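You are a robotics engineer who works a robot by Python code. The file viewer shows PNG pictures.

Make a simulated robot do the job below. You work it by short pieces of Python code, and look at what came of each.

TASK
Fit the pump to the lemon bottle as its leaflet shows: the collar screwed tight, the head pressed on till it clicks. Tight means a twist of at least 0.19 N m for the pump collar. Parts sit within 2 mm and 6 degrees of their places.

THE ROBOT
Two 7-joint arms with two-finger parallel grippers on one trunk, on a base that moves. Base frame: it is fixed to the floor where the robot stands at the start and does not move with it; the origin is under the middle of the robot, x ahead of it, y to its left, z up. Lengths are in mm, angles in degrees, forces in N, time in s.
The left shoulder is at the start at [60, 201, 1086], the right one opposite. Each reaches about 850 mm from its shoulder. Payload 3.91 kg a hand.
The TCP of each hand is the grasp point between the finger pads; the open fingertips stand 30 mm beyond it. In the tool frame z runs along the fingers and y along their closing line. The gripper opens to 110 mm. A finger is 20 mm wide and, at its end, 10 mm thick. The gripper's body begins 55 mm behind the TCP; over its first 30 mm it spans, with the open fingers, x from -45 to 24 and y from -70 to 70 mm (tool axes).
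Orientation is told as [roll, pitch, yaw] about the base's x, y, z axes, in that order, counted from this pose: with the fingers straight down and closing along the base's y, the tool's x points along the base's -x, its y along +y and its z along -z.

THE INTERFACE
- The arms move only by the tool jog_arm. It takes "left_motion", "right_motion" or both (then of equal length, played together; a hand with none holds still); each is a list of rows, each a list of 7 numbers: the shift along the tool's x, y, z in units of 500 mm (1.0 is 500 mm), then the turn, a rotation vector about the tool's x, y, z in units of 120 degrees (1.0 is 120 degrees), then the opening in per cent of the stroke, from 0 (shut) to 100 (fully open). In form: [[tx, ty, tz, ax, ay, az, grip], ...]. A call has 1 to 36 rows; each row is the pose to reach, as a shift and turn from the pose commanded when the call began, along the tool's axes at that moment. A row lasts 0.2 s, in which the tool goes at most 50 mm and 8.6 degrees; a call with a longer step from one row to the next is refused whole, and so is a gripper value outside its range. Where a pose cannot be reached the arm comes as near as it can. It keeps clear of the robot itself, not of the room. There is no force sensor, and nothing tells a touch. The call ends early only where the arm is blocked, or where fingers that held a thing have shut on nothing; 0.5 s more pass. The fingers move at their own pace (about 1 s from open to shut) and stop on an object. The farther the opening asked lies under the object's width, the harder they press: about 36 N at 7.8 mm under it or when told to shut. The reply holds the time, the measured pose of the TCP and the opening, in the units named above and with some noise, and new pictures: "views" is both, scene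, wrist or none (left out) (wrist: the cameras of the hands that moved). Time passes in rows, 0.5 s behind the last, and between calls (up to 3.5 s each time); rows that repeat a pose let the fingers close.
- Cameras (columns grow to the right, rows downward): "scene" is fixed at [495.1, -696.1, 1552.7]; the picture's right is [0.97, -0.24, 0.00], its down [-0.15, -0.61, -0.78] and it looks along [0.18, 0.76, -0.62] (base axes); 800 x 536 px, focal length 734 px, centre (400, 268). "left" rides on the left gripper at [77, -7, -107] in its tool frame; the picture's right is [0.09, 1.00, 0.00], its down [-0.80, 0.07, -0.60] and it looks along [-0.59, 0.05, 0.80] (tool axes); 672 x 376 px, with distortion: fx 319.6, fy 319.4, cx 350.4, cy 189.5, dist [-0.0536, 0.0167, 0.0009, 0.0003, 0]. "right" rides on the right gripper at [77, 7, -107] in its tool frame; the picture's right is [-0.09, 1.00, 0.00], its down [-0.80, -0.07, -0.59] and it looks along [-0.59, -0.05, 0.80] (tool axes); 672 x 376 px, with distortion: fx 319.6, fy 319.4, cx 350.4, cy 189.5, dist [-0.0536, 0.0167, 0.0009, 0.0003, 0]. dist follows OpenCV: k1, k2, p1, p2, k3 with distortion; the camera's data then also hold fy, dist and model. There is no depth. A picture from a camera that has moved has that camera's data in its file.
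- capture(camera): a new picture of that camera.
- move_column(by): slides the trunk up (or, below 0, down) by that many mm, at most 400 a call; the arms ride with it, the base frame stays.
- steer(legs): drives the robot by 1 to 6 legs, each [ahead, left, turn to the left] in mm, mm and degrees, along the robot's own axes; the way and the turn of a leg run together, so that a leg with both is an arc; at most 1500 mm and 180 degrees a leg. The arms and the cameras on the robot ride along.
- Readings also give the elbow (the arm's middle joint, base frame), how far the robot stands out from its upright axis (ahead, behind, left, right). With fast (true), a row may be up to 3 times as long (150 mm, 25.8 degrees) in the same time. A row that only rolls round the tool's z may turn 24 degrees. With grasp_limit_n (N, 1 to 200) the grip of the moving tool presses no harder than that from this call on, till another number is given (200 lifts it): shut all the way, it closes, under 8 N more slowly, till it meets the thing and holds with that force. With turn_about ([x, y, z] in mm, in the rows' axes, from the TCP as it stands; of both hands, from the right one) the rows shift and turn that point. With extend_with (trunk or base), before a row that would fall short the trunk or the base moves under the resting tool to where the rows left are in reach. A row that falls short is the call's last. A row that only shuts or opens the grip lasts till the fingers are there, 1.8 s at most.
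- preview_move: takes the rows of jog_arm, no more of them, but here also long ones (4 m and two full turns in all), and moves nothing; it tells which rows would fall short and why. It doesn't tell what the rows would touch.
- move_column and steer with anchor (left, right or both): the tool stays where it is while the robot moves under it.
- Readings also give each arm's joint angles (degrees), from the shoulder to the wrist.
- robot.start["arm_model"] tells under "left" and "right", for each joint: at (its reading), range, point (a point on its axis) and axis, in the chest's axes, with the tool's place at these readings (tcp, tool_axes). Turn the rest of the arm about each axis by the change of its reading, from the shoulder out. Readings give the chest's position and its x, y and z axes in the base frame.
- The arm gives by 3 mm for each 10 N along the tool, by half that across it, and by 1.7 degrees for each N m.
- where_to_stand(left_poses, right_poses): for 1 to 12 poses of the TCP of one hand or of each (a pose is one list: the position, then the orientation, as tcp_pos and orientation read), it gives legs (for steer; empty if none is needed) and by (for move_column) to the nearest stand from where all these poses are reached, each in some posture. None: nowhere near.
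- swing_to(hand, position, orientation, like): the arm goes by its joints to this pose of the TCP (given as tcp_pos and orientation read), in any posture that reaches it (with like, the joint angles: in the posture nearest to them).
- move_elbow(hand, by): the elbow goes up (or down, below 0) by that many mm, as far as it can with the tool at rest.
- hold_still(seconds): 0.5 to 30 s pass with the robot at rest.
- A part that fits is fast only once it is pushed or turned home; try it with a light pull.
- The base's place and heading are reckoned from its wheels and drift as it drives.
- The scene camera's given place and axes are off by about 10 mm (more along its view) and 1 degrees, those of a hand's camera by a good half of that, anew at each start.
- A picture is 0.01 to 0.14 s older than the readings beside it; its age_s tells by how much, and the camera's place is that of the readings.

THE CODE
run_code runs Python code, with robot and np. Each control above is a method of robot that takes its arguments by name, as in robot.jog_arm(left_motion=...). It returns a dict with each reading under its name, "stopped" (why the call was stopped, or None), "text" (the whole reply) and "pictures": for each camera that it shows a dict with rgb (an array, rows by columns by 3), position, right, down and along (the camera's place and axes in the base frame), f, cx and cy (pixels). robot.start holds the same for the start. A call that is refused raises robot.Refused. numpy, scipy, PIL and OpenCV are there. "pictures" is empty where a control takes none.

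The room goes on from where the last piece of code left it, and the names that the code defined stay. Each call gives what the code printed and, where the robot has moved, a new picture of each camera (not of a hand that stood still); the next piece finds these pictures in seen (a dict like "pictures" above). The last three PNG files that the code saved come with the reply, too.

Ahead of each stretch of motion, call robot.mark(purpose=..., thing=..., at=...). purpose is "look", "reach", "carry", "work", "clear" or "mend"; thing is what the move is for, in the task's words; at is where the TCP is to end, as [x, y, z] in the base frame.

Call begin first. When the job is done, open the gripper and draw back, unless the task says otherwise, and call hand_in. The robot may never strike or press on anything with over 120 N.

Request:
begin()

```text
The code runs in /workdir/runs/start0.
time: 0.0
left_tcp_pos: [355.6, 124.9, 1194.7]
left_orientation: [0.0, 0.2, 0.0]
left_finger_gap: 110.1
left_joint angles: [-30.7, 6.7, 0.6, 95.4, -17.1, 88.7, 33.4]
left_elbow: [90.4, 296.7, 1408.0]
right_tcp_pos: [372.5, -246.0, 1164.4]
right_orientation: [0.0, 0.1, -0.2]
right_finger_gap: 110.2
right_joint angles: [5.2, 1.6, 15.9, 98.9, -20.3, 83.8, 13.7]
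right_elbow: [69.4, -319.3, 1403.7]
trunk travel left (down, up): [-530.0, 60.0]
robot x, y, heading: [-0.6, -0.6, -0.2]
stands out: [417.0, 287.0, 371.0, 387.0]
chest position: [0.1, -1.2, 1086.0]
chest axes: [[1.0, 0.0, -0.0011], [0.0, 1.0, 0.0002], [0.0011, -0.0002, 1.0]]
at 0 s; pictures: scene, right, left
```

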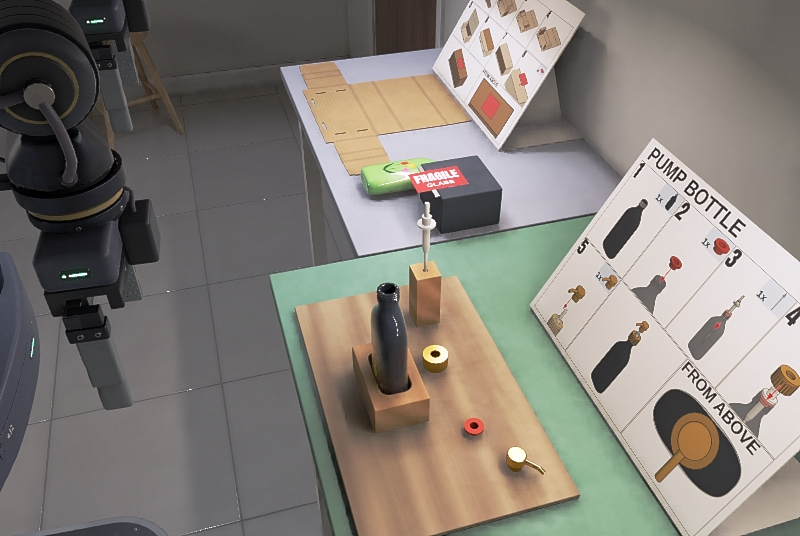

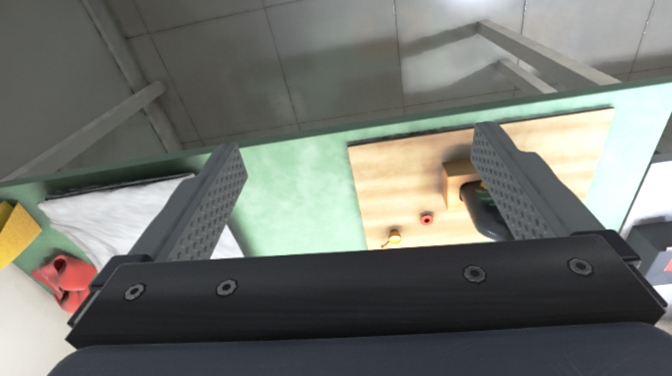

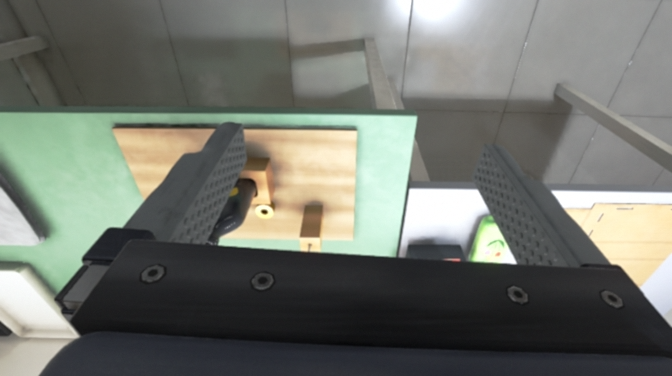

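```python
import cv2, json
from PIL import Image
S=robot.start
print(S.keys())
for k,p in S['pictures'].items():
    print(k,{a:(b if a!='rgb' else b.shape) for a,b in p.items()})
print(S['arm_model'])
def crop(p,box,s,name):
    im=p['rgb'] if isinstance(p,dict) else p
    x0,y0,x1,y1=box
    c=cv2.resize(np.ascontiguousarray(im[y0:y1,x0:x1]).astype(np.uint8),None,fx=s,fy=s,interpolation=cv2.INTER_CUBIC)
    Image.fromarray(c).save(name)
sc=S['pictures']['scene']
crop(sc,(520,130,800,536),3.4,'a.png')
crop(sc,(330,190,570,500),4,'b.png')
```

```text
dict_keys(['stopped', 'text', 'time', 'left_tcp_pos', 'left_orientation', 'left_finger_gap', 'left_joint angles', 'left_elbow', 'right_tcp_pos', 'right_orientation', 'right_finger_gap', 'right_joint angles', 'right_elbow', 'trunk travel left (down, up)', 'robot x, y, heading', 'stands out', 'chest position', 'chest axes', 'pictures', 'arm_model'])
scene {'position': array([ 495.1, -696.1, 1552.7]), 'right': array([ 0.972 , -0.2351,  0.    ]), 'down': array([-0.1466, -0.6063, -0.7816]), 'along': array([ 0.1837,  0.7597, -0.6238]), 'f': 734.2, 'cx': 400.0, 'cy': 268.0, 'age_s': 0.035, 'rgb': (536, 800, 3)}
right {'position': array([ 294.2, -237.7, 1269.6]), 'right': array([ 9.020e-02,  9.959e-01, -6.000e-04]), 'down': array([ 0.8009, -0.0722,  0.5945]), 'along': array([ 0.592 , -0.0541, -0.8042]), 'f': 319.6, 'cx': 350.4, 'cy': 189.5, 'fy': 319.4, 'dist': array([-0.0536,  0.0167,  0.0009,  0.0003,  0.    ]), 'model': 'radial', 'age_s': 0.056, 'rgb': (376, 672, 3)}
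left {'position': array([ 278.9,  120.2, 1303.2]), 'right': array([-8.830e-02,  9.961e-01,  7.000e-04]), 'down': array([0.8011, 0.0706, 0.5943]), 'along': array([ 0.5919,  0.053 , -0.8042]), 'f': 319.6, 'cx': 350.4, 'cy': 189.5, 'fy': 319.4, 'dist': array([-0.0536,  0.0167,  0.0009,  0.0003,  0.    ]), 'model': 'radial', 'age_s': 0.053, 'rgb': (376, 672, 3)}
{'left': {'at': [-30.73, 6.74, 0.65, 95.39, -17.11, 88.69, 33.42], 'range': [[-129.0, 129.0], [-84.0, 118.0], [-147.0, 147.0], [2.0, 152.0], [-164.0, 164.0], [-115.0, 115.0], [-172.0, 172.0]], 'point': [[58.9, 146.4, -150.9], [58.8, 201.7, 0.2], [68.9, 230.5, 96.9], [92.5, 297.8, 322.5], [175.8, 242.8, 320.4], [352.9, 126.0, 315.7], [353.0, 126.0, 245.7]], 'axis': [[-0.0011, 0.3431, 0.9393], [0.5113, 0.8074, -0.2944], [-0.0999, -0.2844, -0.9535], [0.521, 0.8015, -0.2936], [-0.8346, 0.5504, 0.0218], [0.5506, 0.8348, 0.0006], [-0.0013, 0.0001, 1.0]], 'slides': [False, False, False, False, False, False, False], 'tcp': [353.2, 126.0, 110.7], 'tool_axes': [[-1.0, -0.0002, -0.0013], [-0.0002, 1.0, -0.0001], [0.0013, -0.0001, -1.0]]}, 'right': {'at': [5.21, 1.58, 15.87, 98.91, -20.26, 83.77, 13.74], 'range': [[-129.0, 129.0], [-84.0, 118.0], [-147.0, 147.0], [2.0, 152.0], [-164.0, 164.0], [-115.0, 115.0], [-172.0, 172.0]], 'point': [[58.9, -146.0, -150.9], [58.8, -201.2, 0.3], [61.4, -236.1, 95.5], [67.7, -317.7, 317.5], [164.1, -294.4, 306.9], [369.2, -244.7, 284.4], [369.3, -244.7, 214.4]], 'axis': [[0.0011, 0.3427, -0.9395], [0.0904, 0.9356, 0.3414], [0.0263, -0.3449, 0.9383], [-0.1853, 0.9206, 0.3436], [0.9664, 0.2341, -0.1062], [-0.2355, 0.9719, -0.0008], [0.0025, -0.0002, -1.0]], 'slides': [False, False, False, False, False, False, False], 'tcp': [369.7, -244.7, 79.4], 'tool_axes': [[-1.0, 0.002, -0.0025], [0.002, 1.0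, -0.0002], [0.0025, -0.0002, -1.0]]}}
at 0 s; pictures: a.png, b.png
```

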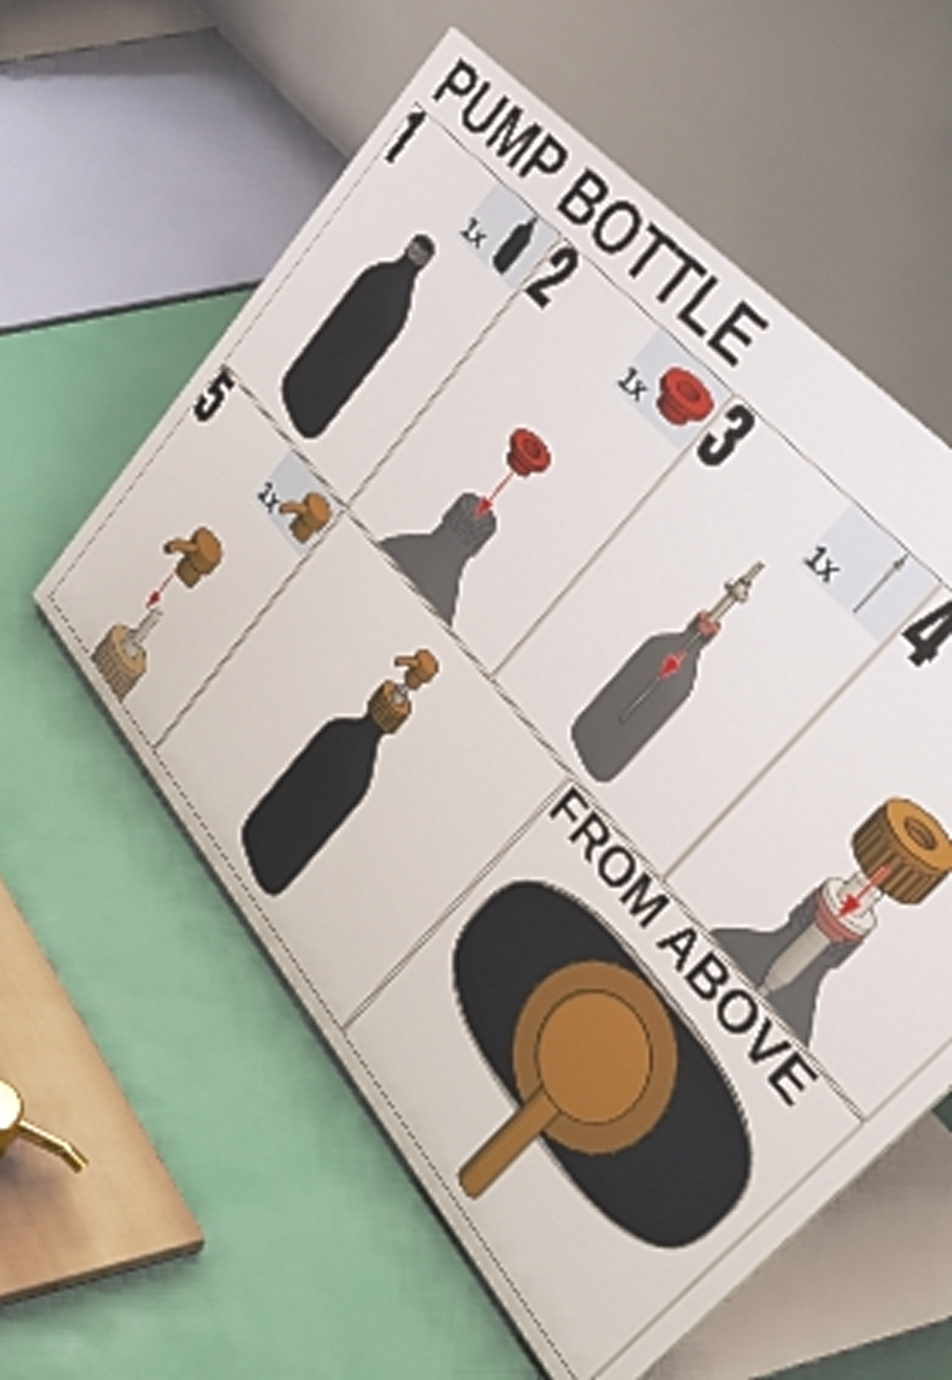

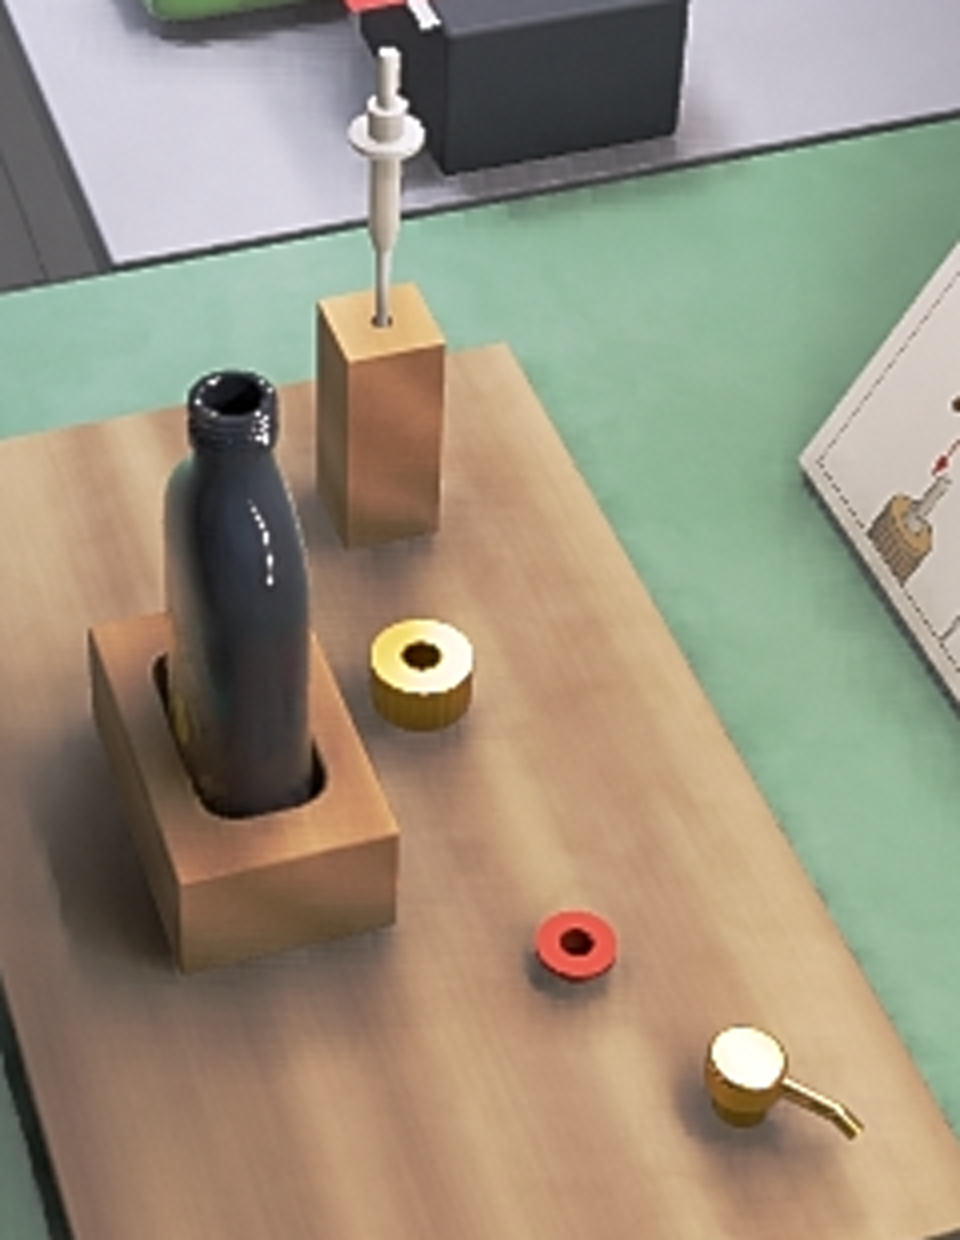

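```python
def avg(cam,n=8):
    ps=[robot.capture(camera=cam)['pictures'][cam] for i in range(n)]
    p=dict(ps[-1]); p['rgb']=np.mean([q['rgb'].astype(float) for q in ps],0).round().astype(np.uint8)
    for k in ['position','right','down','along']:
        p[k]=np.mean([q[k] for q in ps],0)
    return p
sc0=avg('scene');L0=avg('left',4);R0=avg('right',4)
r=robot.capture(camera='scene');print(r['text'])
src=np.float32([[653,138],[530,307],[520+862/3.4,130+1120/3.4],[0,0]])
def ray(p,uv):
    uv=np.array(uv,float)
    if 'dist' in p:
        K=np.array([[p['f'],0,p['cx']],[0,p['fy'],p['cy']],[0,0,1]])
        x,y=cv2.undistortPoints(uv.reshape(1,1,2),K,np.array(p['dist']))[0,0]
    else:
        x,y=(uv[0]-p['cx'])/p['f'],(uv[1]-p['cy'])/p['f']
    d=x*p['right']+y*p['down']+p['along']
    return p['position'],d/np.linalg.norm(d)
def onz(p,uv,z):
    o,d=ray(p,uv);return o+d*(z-o[2])/d[2]
def proj(p,X):
    X=np.atleast_2d(np.array(X,float))-p['position']
    c=np.stack([X@p['right'],X@p['down'],X@p['along']],1)
    K=np.array([[p['f'],0,p['cx']],[0,p.get('fy',p['f']),p['cy']],[0,0,1]])
    u,_=cv2.projectPoints(c,np.zeros(3),np.zeros(3),K,np.array(p.get('dist',np.zeros(5)),float))
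    return u[:,0].squeeze()
def tri(obs):
    A=np.zeros((3,3));b=np.zeros(3)
    for p,uv in obs:
        o,d=ray(p,uv);M=np.eye(3)-np.outer(d,d);A+=M;b+=M@o
    X=np.linalg.solve(A,b)
    return X,[np.round(proj(p,X)-uv,1) for p,uv in obs]
np.set_printoptions(precision=2,suppress=True)
crop(R0,(330,90,630,260),4,'a.png')
crop(L0,(100,100,400,270),4,'b.png')
crop(sc0,(345,190,465,440),6,'c.png')
```

```text
taken
at 0 s; pictures: a.png, b.png, c.png
```

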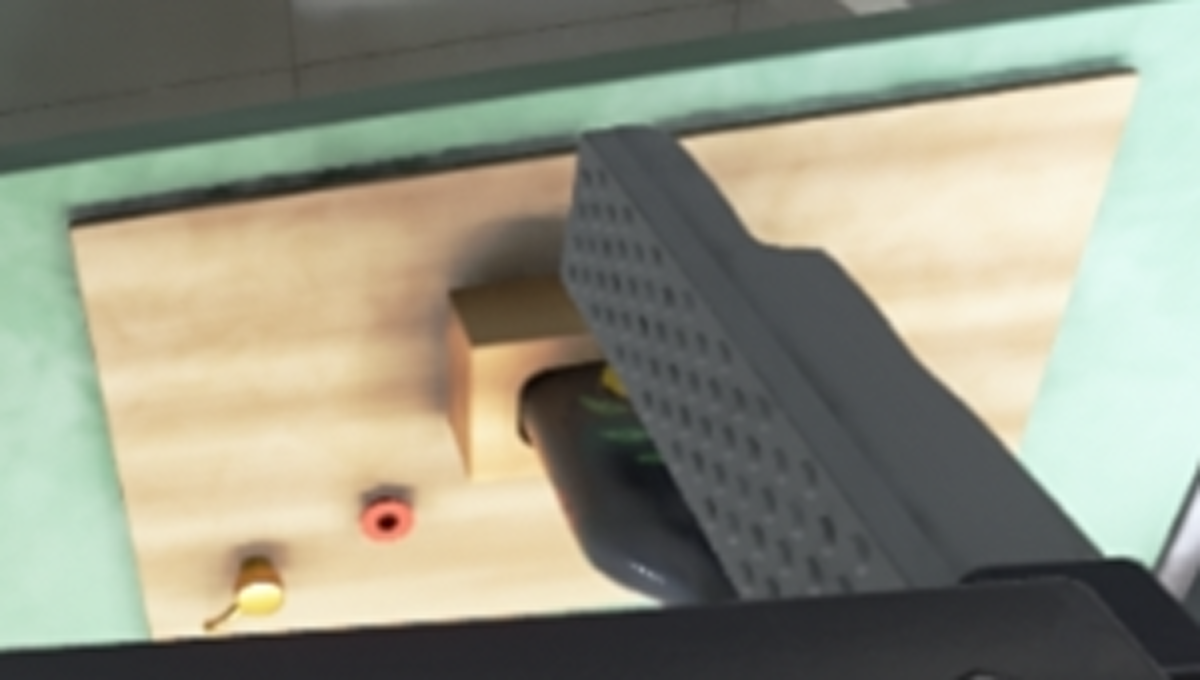

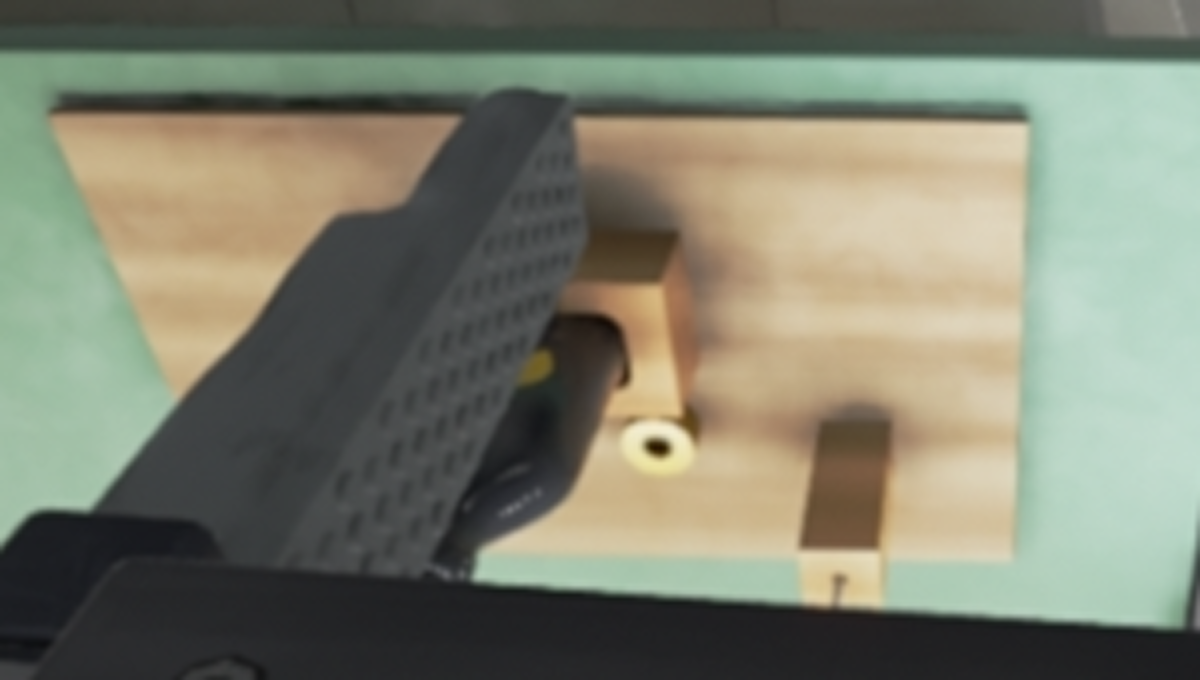

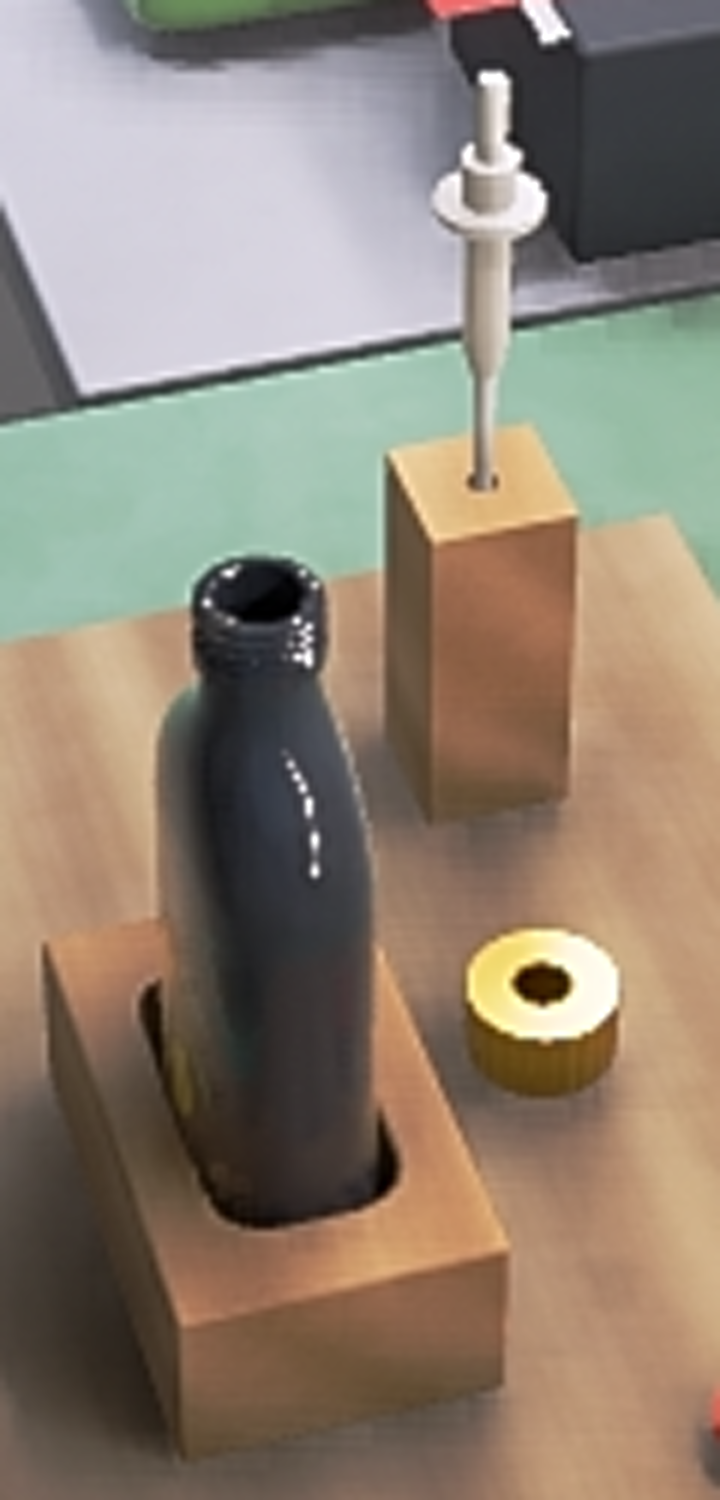

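```python
def uc(box,s,uv): return np.array([box[0]+(uv[0]+.5)/s-.5,box[1]+(uv[1]+.5)/s-.5])
rr=lambda u,v:(R0,uc((330,90),4,(u,v)))
ll=lambda u,v:(L0,uc((100,100),4,(u,v)))
s6=lambda u,v:(sc0,uc((345,190),6,(u,v)))
s4=lambda u,v:(sc0,uc((330,190),4,(u,v)))
F={'red':[rr(387,521),s4(576,943)],'head':[rr(260,597),s4(747,1057)],'noz':[rr(207,628),s4(855,1132)],
'collar':[ll(657,447),s6(543,983)],'standhole':[ll(840,579),s6(483,483)],
'bFL':[ll(1028,122),rr(1137,72),(sc0,(295,307))],'bFR':[ll(50,112),rr(70,228)],'bBL':[ll(1012,560),s6(668,513)],
'holdFR':[rr(472,347),s6(181,1327)],'holdBR':[rr(470,478),s6(510,1249)],'holdFL':[ll(663,283),s6(43,941)],
'stFR':[ll(800,548),s6(435,543)],'stFL':[ll(880,550),s6(386,455)]}
for k,o in F.items(): print(k,*tri(o))
crop(sc0,(440,400,590,520),8,'a.png')
crop(sc0,(270,250,600,536),4,'b.png')
```

```text
red [ 729.56 -124.71  801.89] [array([1.2, 1.3]), array([-1. ,  2.6])]
head [ 762.27 -189.15  815.72] [array([1.1, 1.3]), array([-1. ,  2.6])]
noz [ 787.34 -216.91  809.43] [array([0.6, 0.7]), array([-0.6,  1.6])]
collar [706.27 -11.81 825.53] [array([0.9, 3. ]), array([-2.9,  3.4])]
standhole [717.7   85.69 894.72] [array([0.9, 2.9]), array([-2.2,  3.3])]
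bFL [525.44 157.93 800.17] [array([2.7, 2.4]), array([-2.7,  5.3]), array([-6.9,  4.1])]
bFR [ 544.84 -266.01  811.38] [array([-0. , -0.1]), array([0., 0.])]
bBL [794.54 173.2  800.56] [array([0.9, 2.8]), array([-2.2,  3.4])]
holdFR [ 604.24 -102.19  837.78] [array([1.9, 2.1]), array([-1.6,  3.5])]
holdBR [677.42 -95.86 835.34] [array([1.8, 1.9]), array([-1.3,  3.5])]
holdFL [592.63   4.4  849.85] [array([1.2, 3.8]), array([-3.7,  3.5])]
stFR [700.8   67.46 893.82] [array([0.9, 3.2]), array([-2.5,  3.5])]
stFL [698.48 103.38 893.36] [array([0.9, 2.9]), array([-2.2,  3.1])]
at 0 s; pictures: a.png, b.png
```

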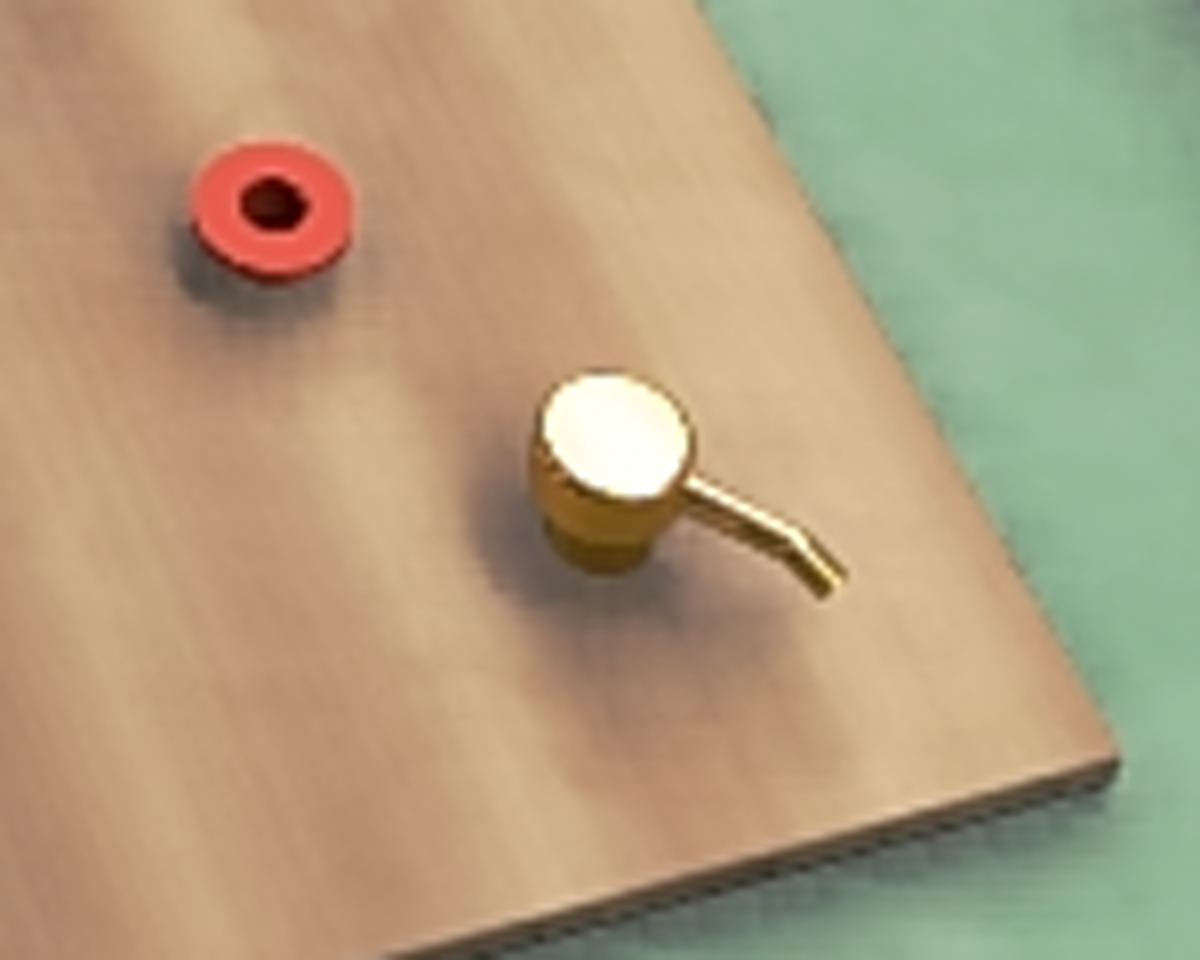

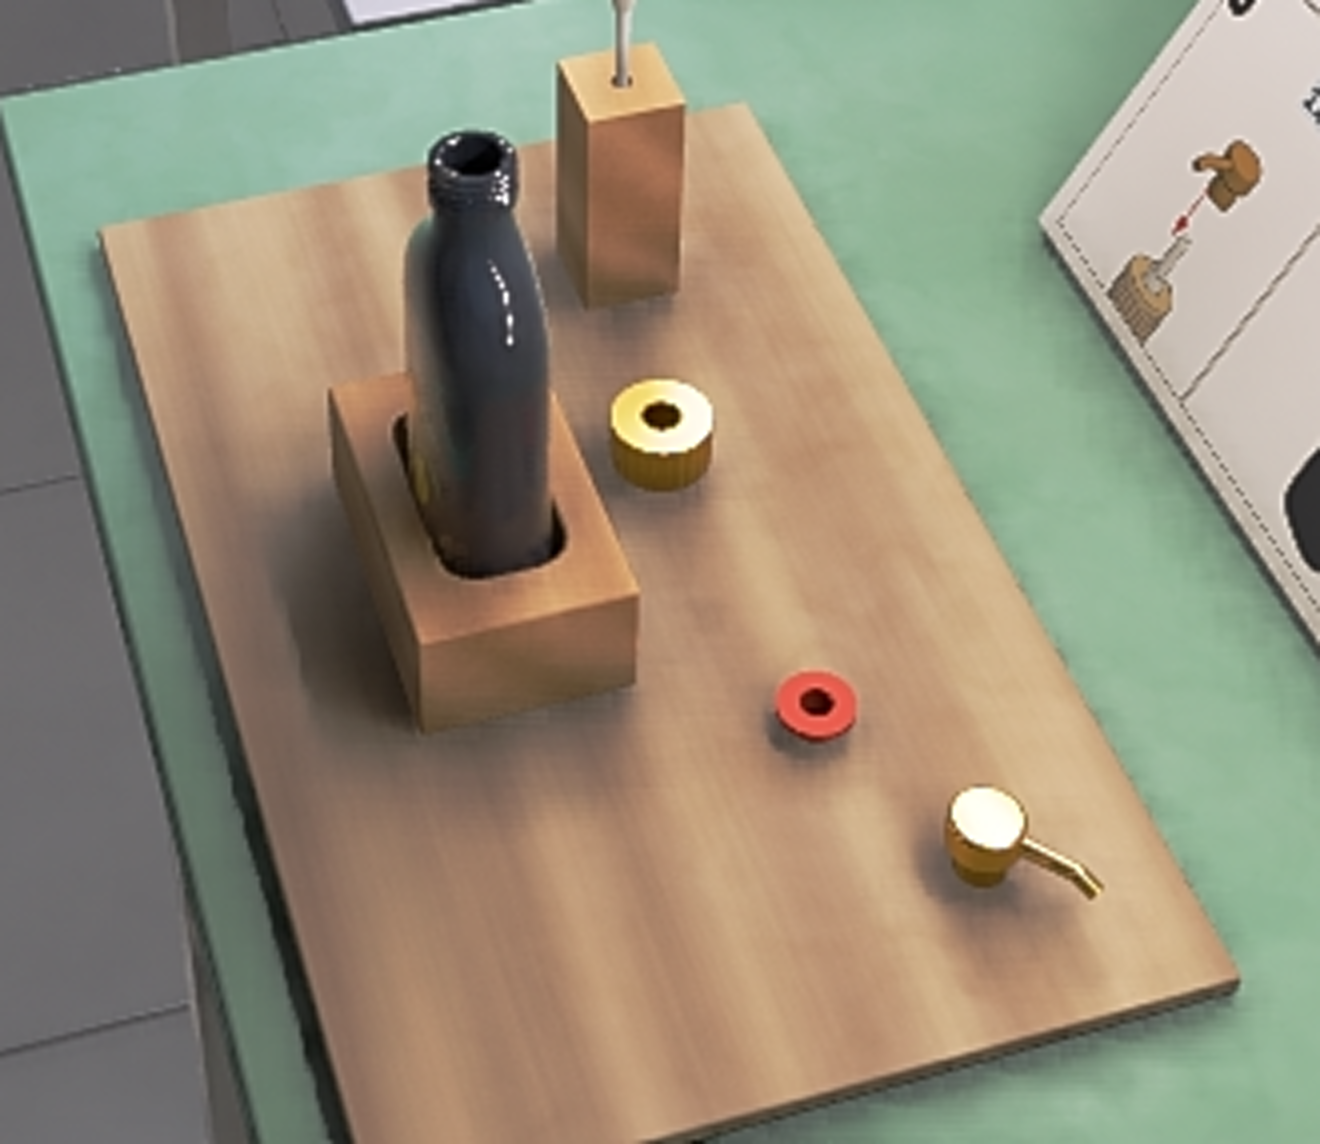

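```python
crop(sc0,(0,0,220,430),3.4,'a.png')
lf=lambda u,v: uc((520,130),3.4,(u,v))
src=np.float32([lf(570,780),lf(865,1120),lf(570,1372),lf(345,1027)])
# plane of leaflet from vanishing directions
def plane_n(p,a,b):
    return np.cross(ray(p,a)[1],ray(p,b)[1])
h=np.cross(plane_n(sc0,lf(450,27),lf(952,450)),plane_n(sc0,lf(33,597),lf(548,1378)));h/=np.linalg.norm(h)
v=np.cross(plane_n(sc0,lf(450,27),lf(33,597)),plane_n(sc0,lf(952,1040),lf(583,1378)));v/=np.linalg.norm(v)
print(h,v,h@v)
O=onz(sc0,lf(33,597),790);print(O,onz(sc0,lf(548,1378),790))
if h[1]>0:h=-h
if v[2]<0:v=-v
gx,gy=np.meshgrid(np.arange(-10,440,.3),np.arange(300,-10,-.3))
P=O+gx[...,None]*h+gy[...,None]*v
uv=proj(sc0,P.reshape(-1,3)).reshape(gx.shape+(2,)).astype(np.float32)
Image.fromarray(cv2.remap(sc0['rgb'],uv[...,0],uv[...,1],cv2.INTER_CUBIC)).save('b.png')
o,d=ray(sc0,s6(258,592)[1])
for z in (960,970,980,990): print(onz(sc0,s6(258,592)[1],z))
for z in (980,990,1000): print(onz(sc0,s6(493,76)[1],z))
print(proj(sc0,[[372.5,-246,1164.4],[372.5,-301,1134.4],[372.5,-191,1134.4]]))
poses=[[730,-125,825,0,0,0],[762,-189,830,0,0,132],[706,-12,835,0,0,180],[718,86,1000,0,0,0],[718,86,1120,0,0,0],[635,-46,1200,0,0,0],[635,-46,1000,0,0,0]]
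print(robot.where_to_stand(right_poses=poses))
```

```text
[-0.05  1.   -0.01] [-0.47  0.   -0.88] 0.03641524726957271
[894.61  94.3  790.  ] [ 916.93 -318.66  790.  ]
[645.   -10.09 960.  ]
[642.47 -21.67 970.  ]
[639.94 -33.24 980.  ]
[637.41 -44.82 990.  ]
[735.27 136.81 980.  ]
[731.07 122.27 990.  ]
[ 726.88  107.72 1000.  ]
[[105.89 331.5 ]
 [110.92 411.64]
 [119.23 313.64]]
{'stopped': None, 'text': 'legs: [[225.0, 75.0, 0.0]]\nby: 0.0', 'legs': [[225.0, 75.0, 0.0]], 'by': 0.0, 'pictures': {}}
at 0 s; pictures: scene, a.png, b.png
```

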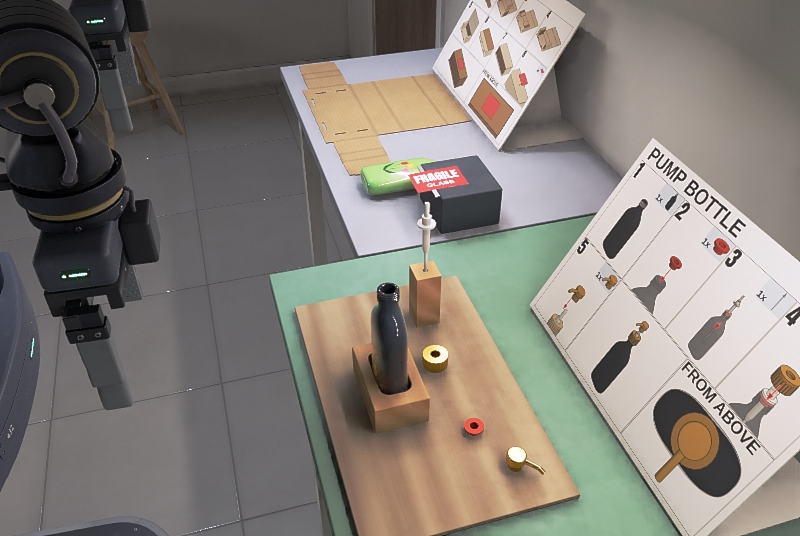

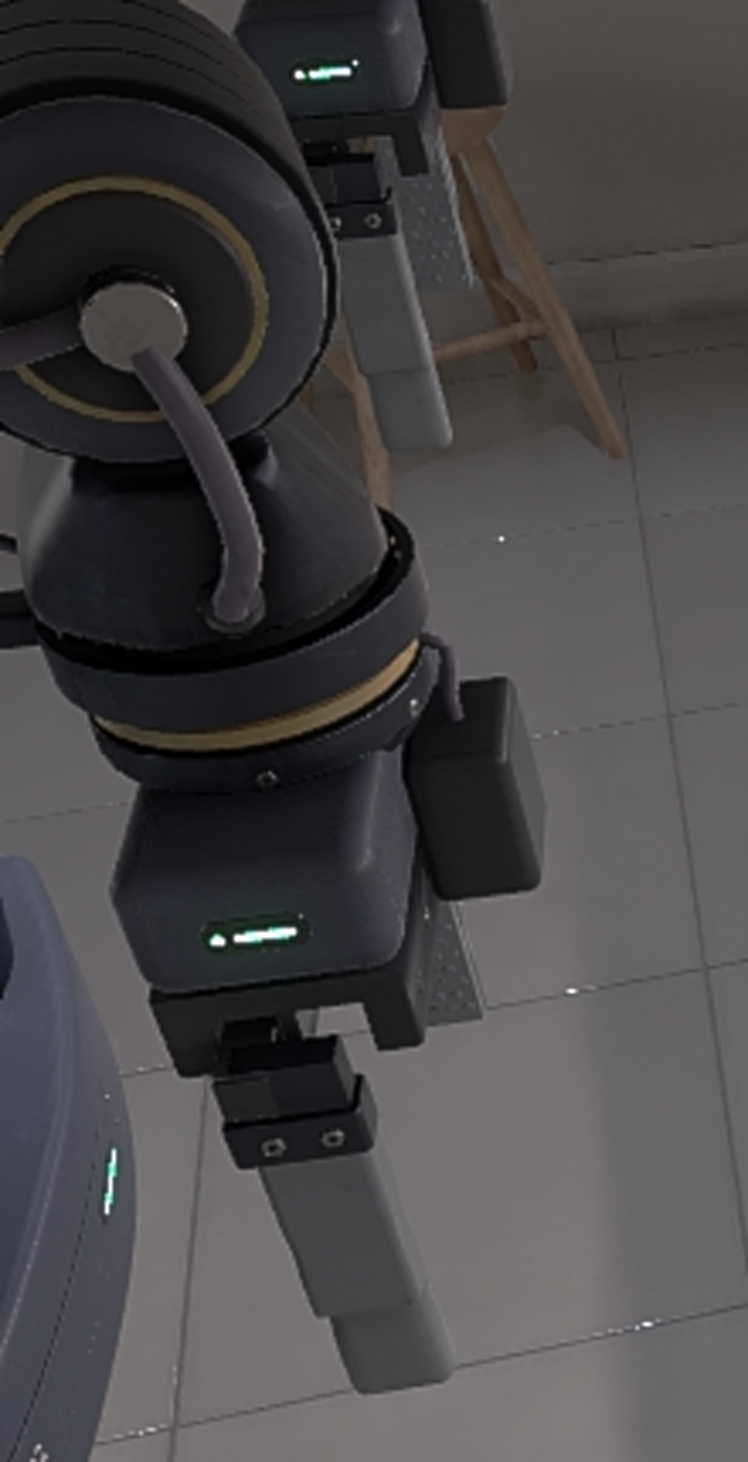

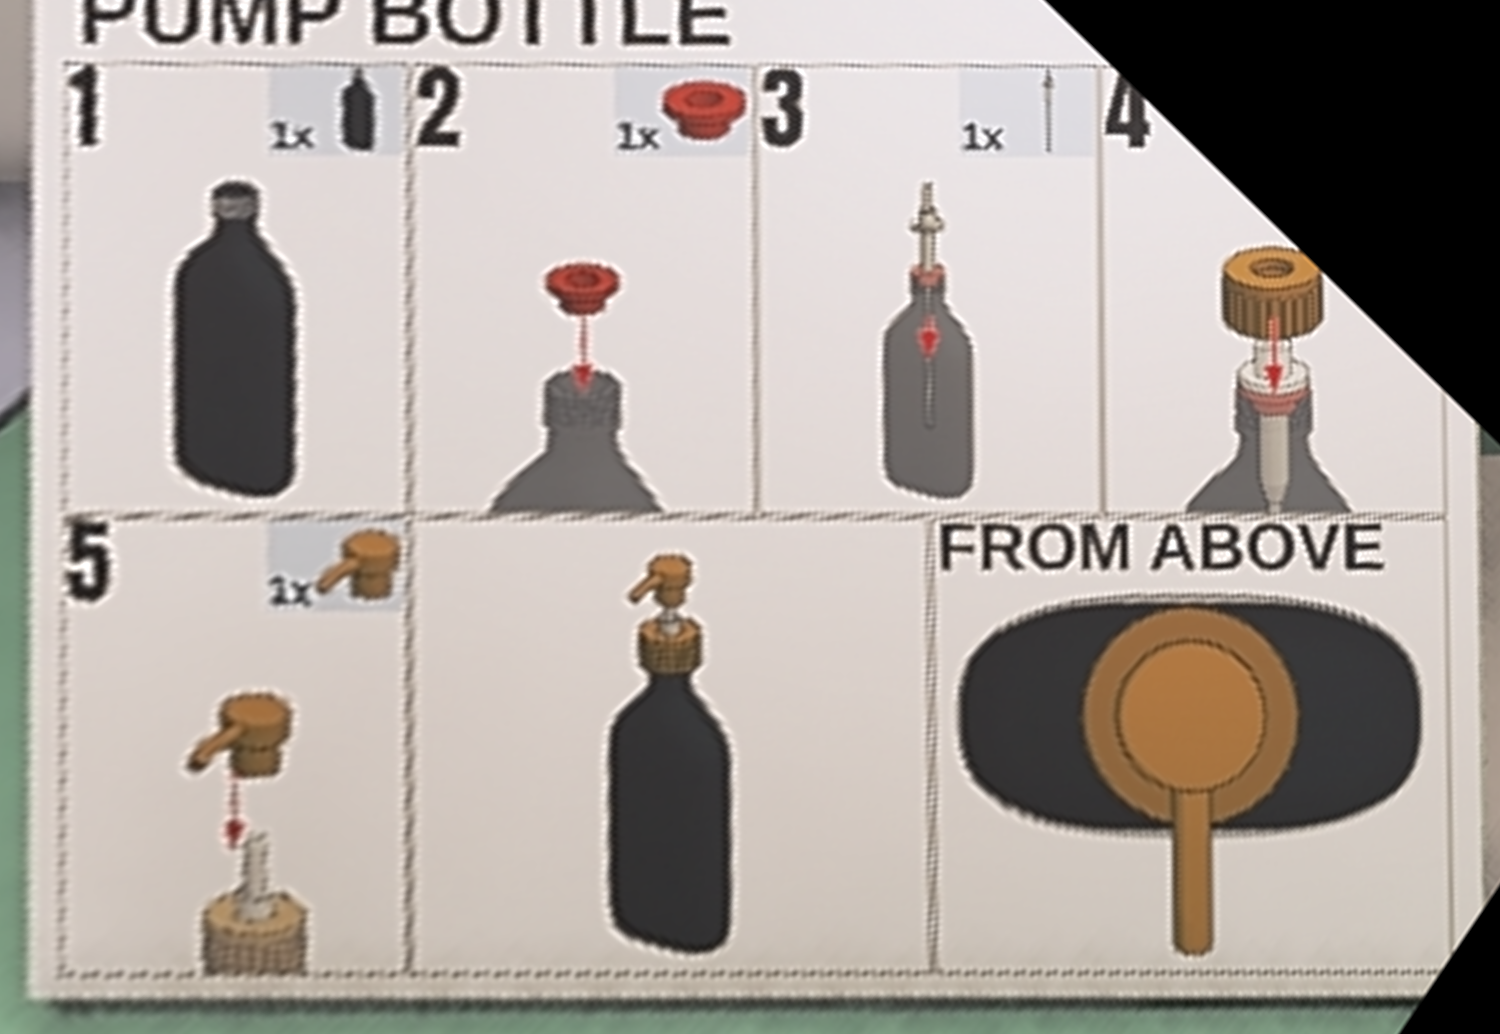

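```python
print('leg',onz(L0,(368,39),0),onz(R0,(481,24),0),onz(R0,(160,88),0))
print('table edge',onz(L0,(416,116),790),onz(L0,(10,113),790))
for z in (150,200,250,300,400): print('base',onz(sc0,(150,522),z),onz(sc0,(185,535),z),onz(sc0,(50,525),z))
o,d=ray(sc0,(41,335))
for y in (-100,0,60): print('trunk',o+d*(y-o[1])/d[1])
for ps in [poses[0:1],poses[1:2],poses[2:3],poses[3:5],poses[5:]]:
    print(robot.where_to_stand(right_poses=ps)['text'])
crop(L0,(0,0,672,376),2,'a.png');crop(R0,(0,0,672,376),2,'b.png')
```

```text
leg [524.05 209.78   0.  ] [526.85 215.9    0.  ] [  645.78 -1049.61     0.  ]
table edge [490.53 252.19 790.  ] [ 541.73 -456.94  790.  ]
base [184.52 292.16 150.  ] [256.82 243.2  150.  ] [-22.25 334.82 150.  ]
base [195.59 256.93 200.  ] [265.32 209.72 200.  ] [ -3.8  298.08 200.  ]
base [206.66 221.71 250.  ] [273.81 176.24 250.  ] [ 14.64 261.33 250.  ]
base [217.73 186.48 300.  ] [282.3  142.76 300.  ] [ 33.08 224.58 300.  ]
base [239.87 116.03 400.  ] [299.29  75.79 400.  ] [ 69.96 151.09 400.  ]
trunk [ 273.23 -100.   1046.96]
trunk [236.01   0.   962.12]
trunk [213.68  60.   911.22]
legs: [[150.0, 75.0, 0.0]]
by: 0.0
legs: [[225.0, 0.0, 0.0]]
by: 0.0
legs: [[150.0, 75.0, 0.0]]
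by: 0.0
legs: [[225.0, 75.0, 0.0], [0.0, 0.0, 15.0]]
by: 0.0
legs: [[225.0, 0.0, 0.0]]
by: 0.0
at 0 s; pictures: scene, a.png, b.png
```

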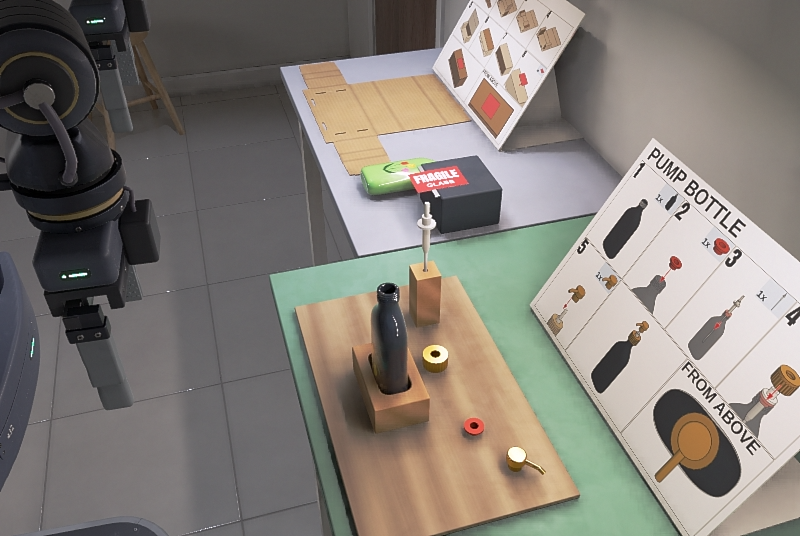

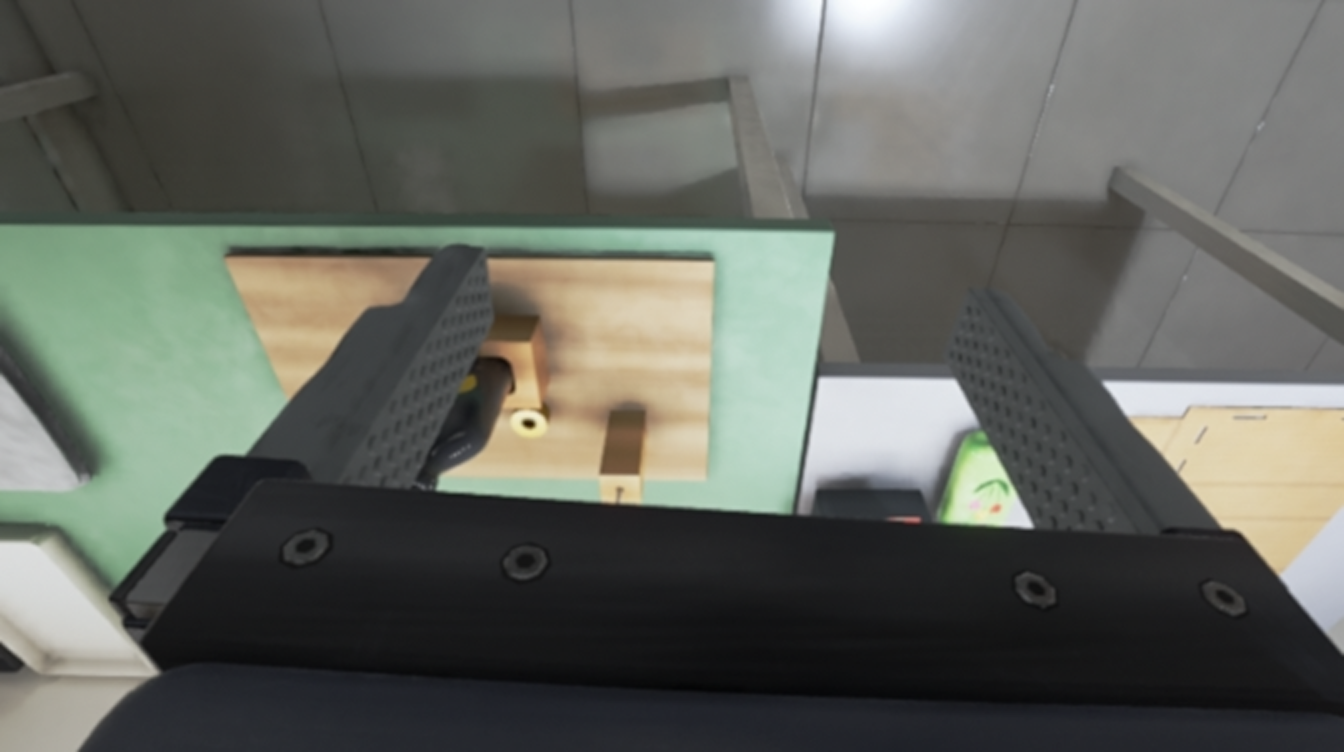

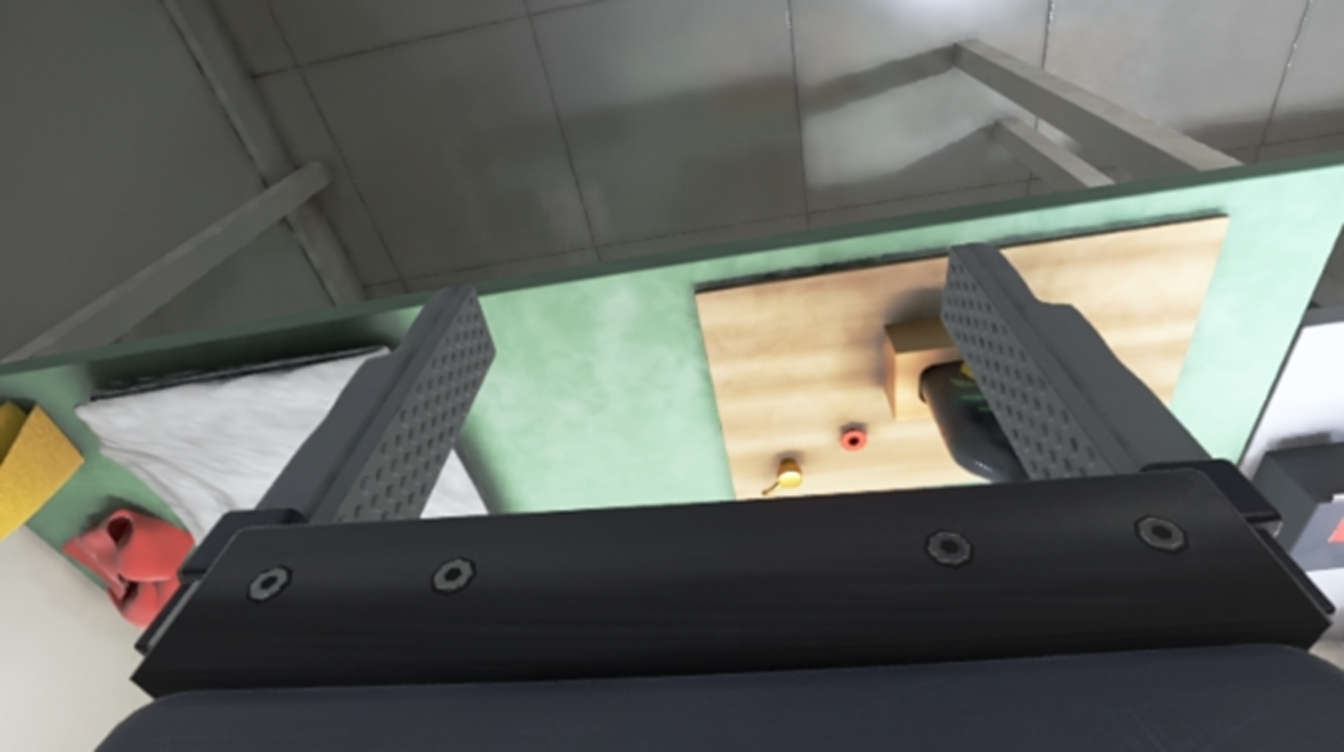

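```python
robot.mark(purpose='reach',thing='red insert of the pump',at=[567,-176,1164])
r=robot.steer(legs=[[195,70,0]])
print(r['text'])
last=r
sc1=avg('scene',4);L1=avg('left',6);R1=avg('right',6)
ps=[robot.capture(camera='right')['pictures']['right'] for i in range(10)]
print(np.array([np.r_[p['position'],p['right']*100] for p in ps]))
```

```text
time: 2.0
left_tcp_pos: [551.5, 194.8, 1195.6]
left_orientation: [0.0, 0.2, -0.1]
left_finger_gap: 110.1
left_joint angles: [-30.7, 6.8, 0.6, 95.3, -17.1, 88.8, 33.4]
left_elbow: [289.9, 369.0, 1407.3]
right_tcp_pos: [566.8, -176.1, 1163.3]
right_orientation: [-0.1, 0.1, -0.3]
right_finger_gap: 110.2
right_joint angles: [5.2, 1.7, 15.9, 98.8, -20.2, 83.9, 13.8]
right_elbow: [262.1, -246.1, 1401.1]
trunk travel left (down, up): [-530.0, 60.0]
robot x, y, heading: [194.4, 73.7, -0.2]
stands out: [419.0, 287.0, 371.0, 387.0]
chest position: [196.1, 69.4, 1085.2]
chest axes: [[1.0, -0.0031, -0.0016], [0.0031, 1.0, 0.0002], [0.0016, -0.0002, 1.0]]
[[ 488.4  -169.1  1269.      9.39   99.56   -0.01]
 [ 488.4  -169.1  1269.      9.39   99.56   -0.01]
 [ 488.4  -169.1  1269.      9.39   99.56   -0.01]
 [ 488.4  -169.1  1269.      9.39   99.56   -0.01]
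 [ 488.4  -169.1  1269.      9.39   99.56   -0.01]
 [ 488.4  -169.1  1269.      9.39   99.56   -0.01]
 [ 488.4  -169.1  1269.      9.39   99.56   -0.01]
 [ 488.4  -169.1  1269.      9.39   99.56   -0.01]
 [ 488.4  -169.1  1269.      9.39   99.56   -0.01]
 [ 488.4  -169.1  1269.      9.39   99.56   -0.01]]
at 2 s; pictures: scene, right, left
```

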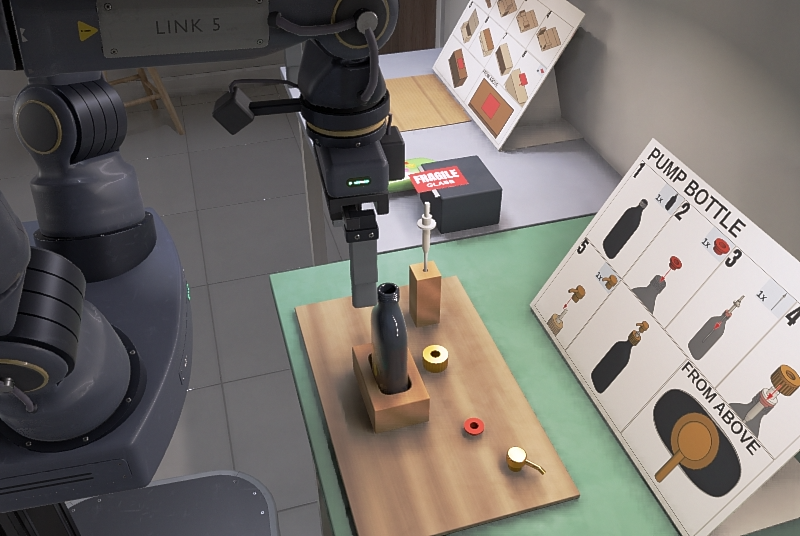

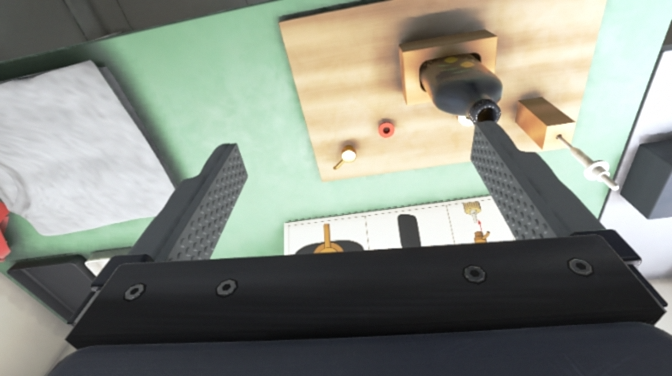

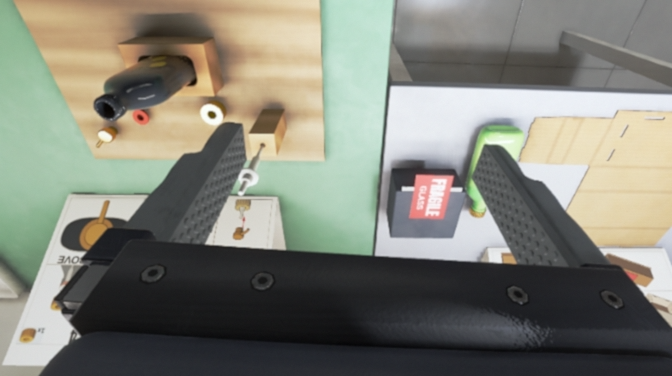

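```python
crop(R1,(270,0,470,200),6,'a.png');crop(R1,(440,10,640,210),6,'b.png');crop(L1,(70,10,340,210),5,'c.png')
```

```text
at 2 s; pictures: a.png, b.png, c.png
```

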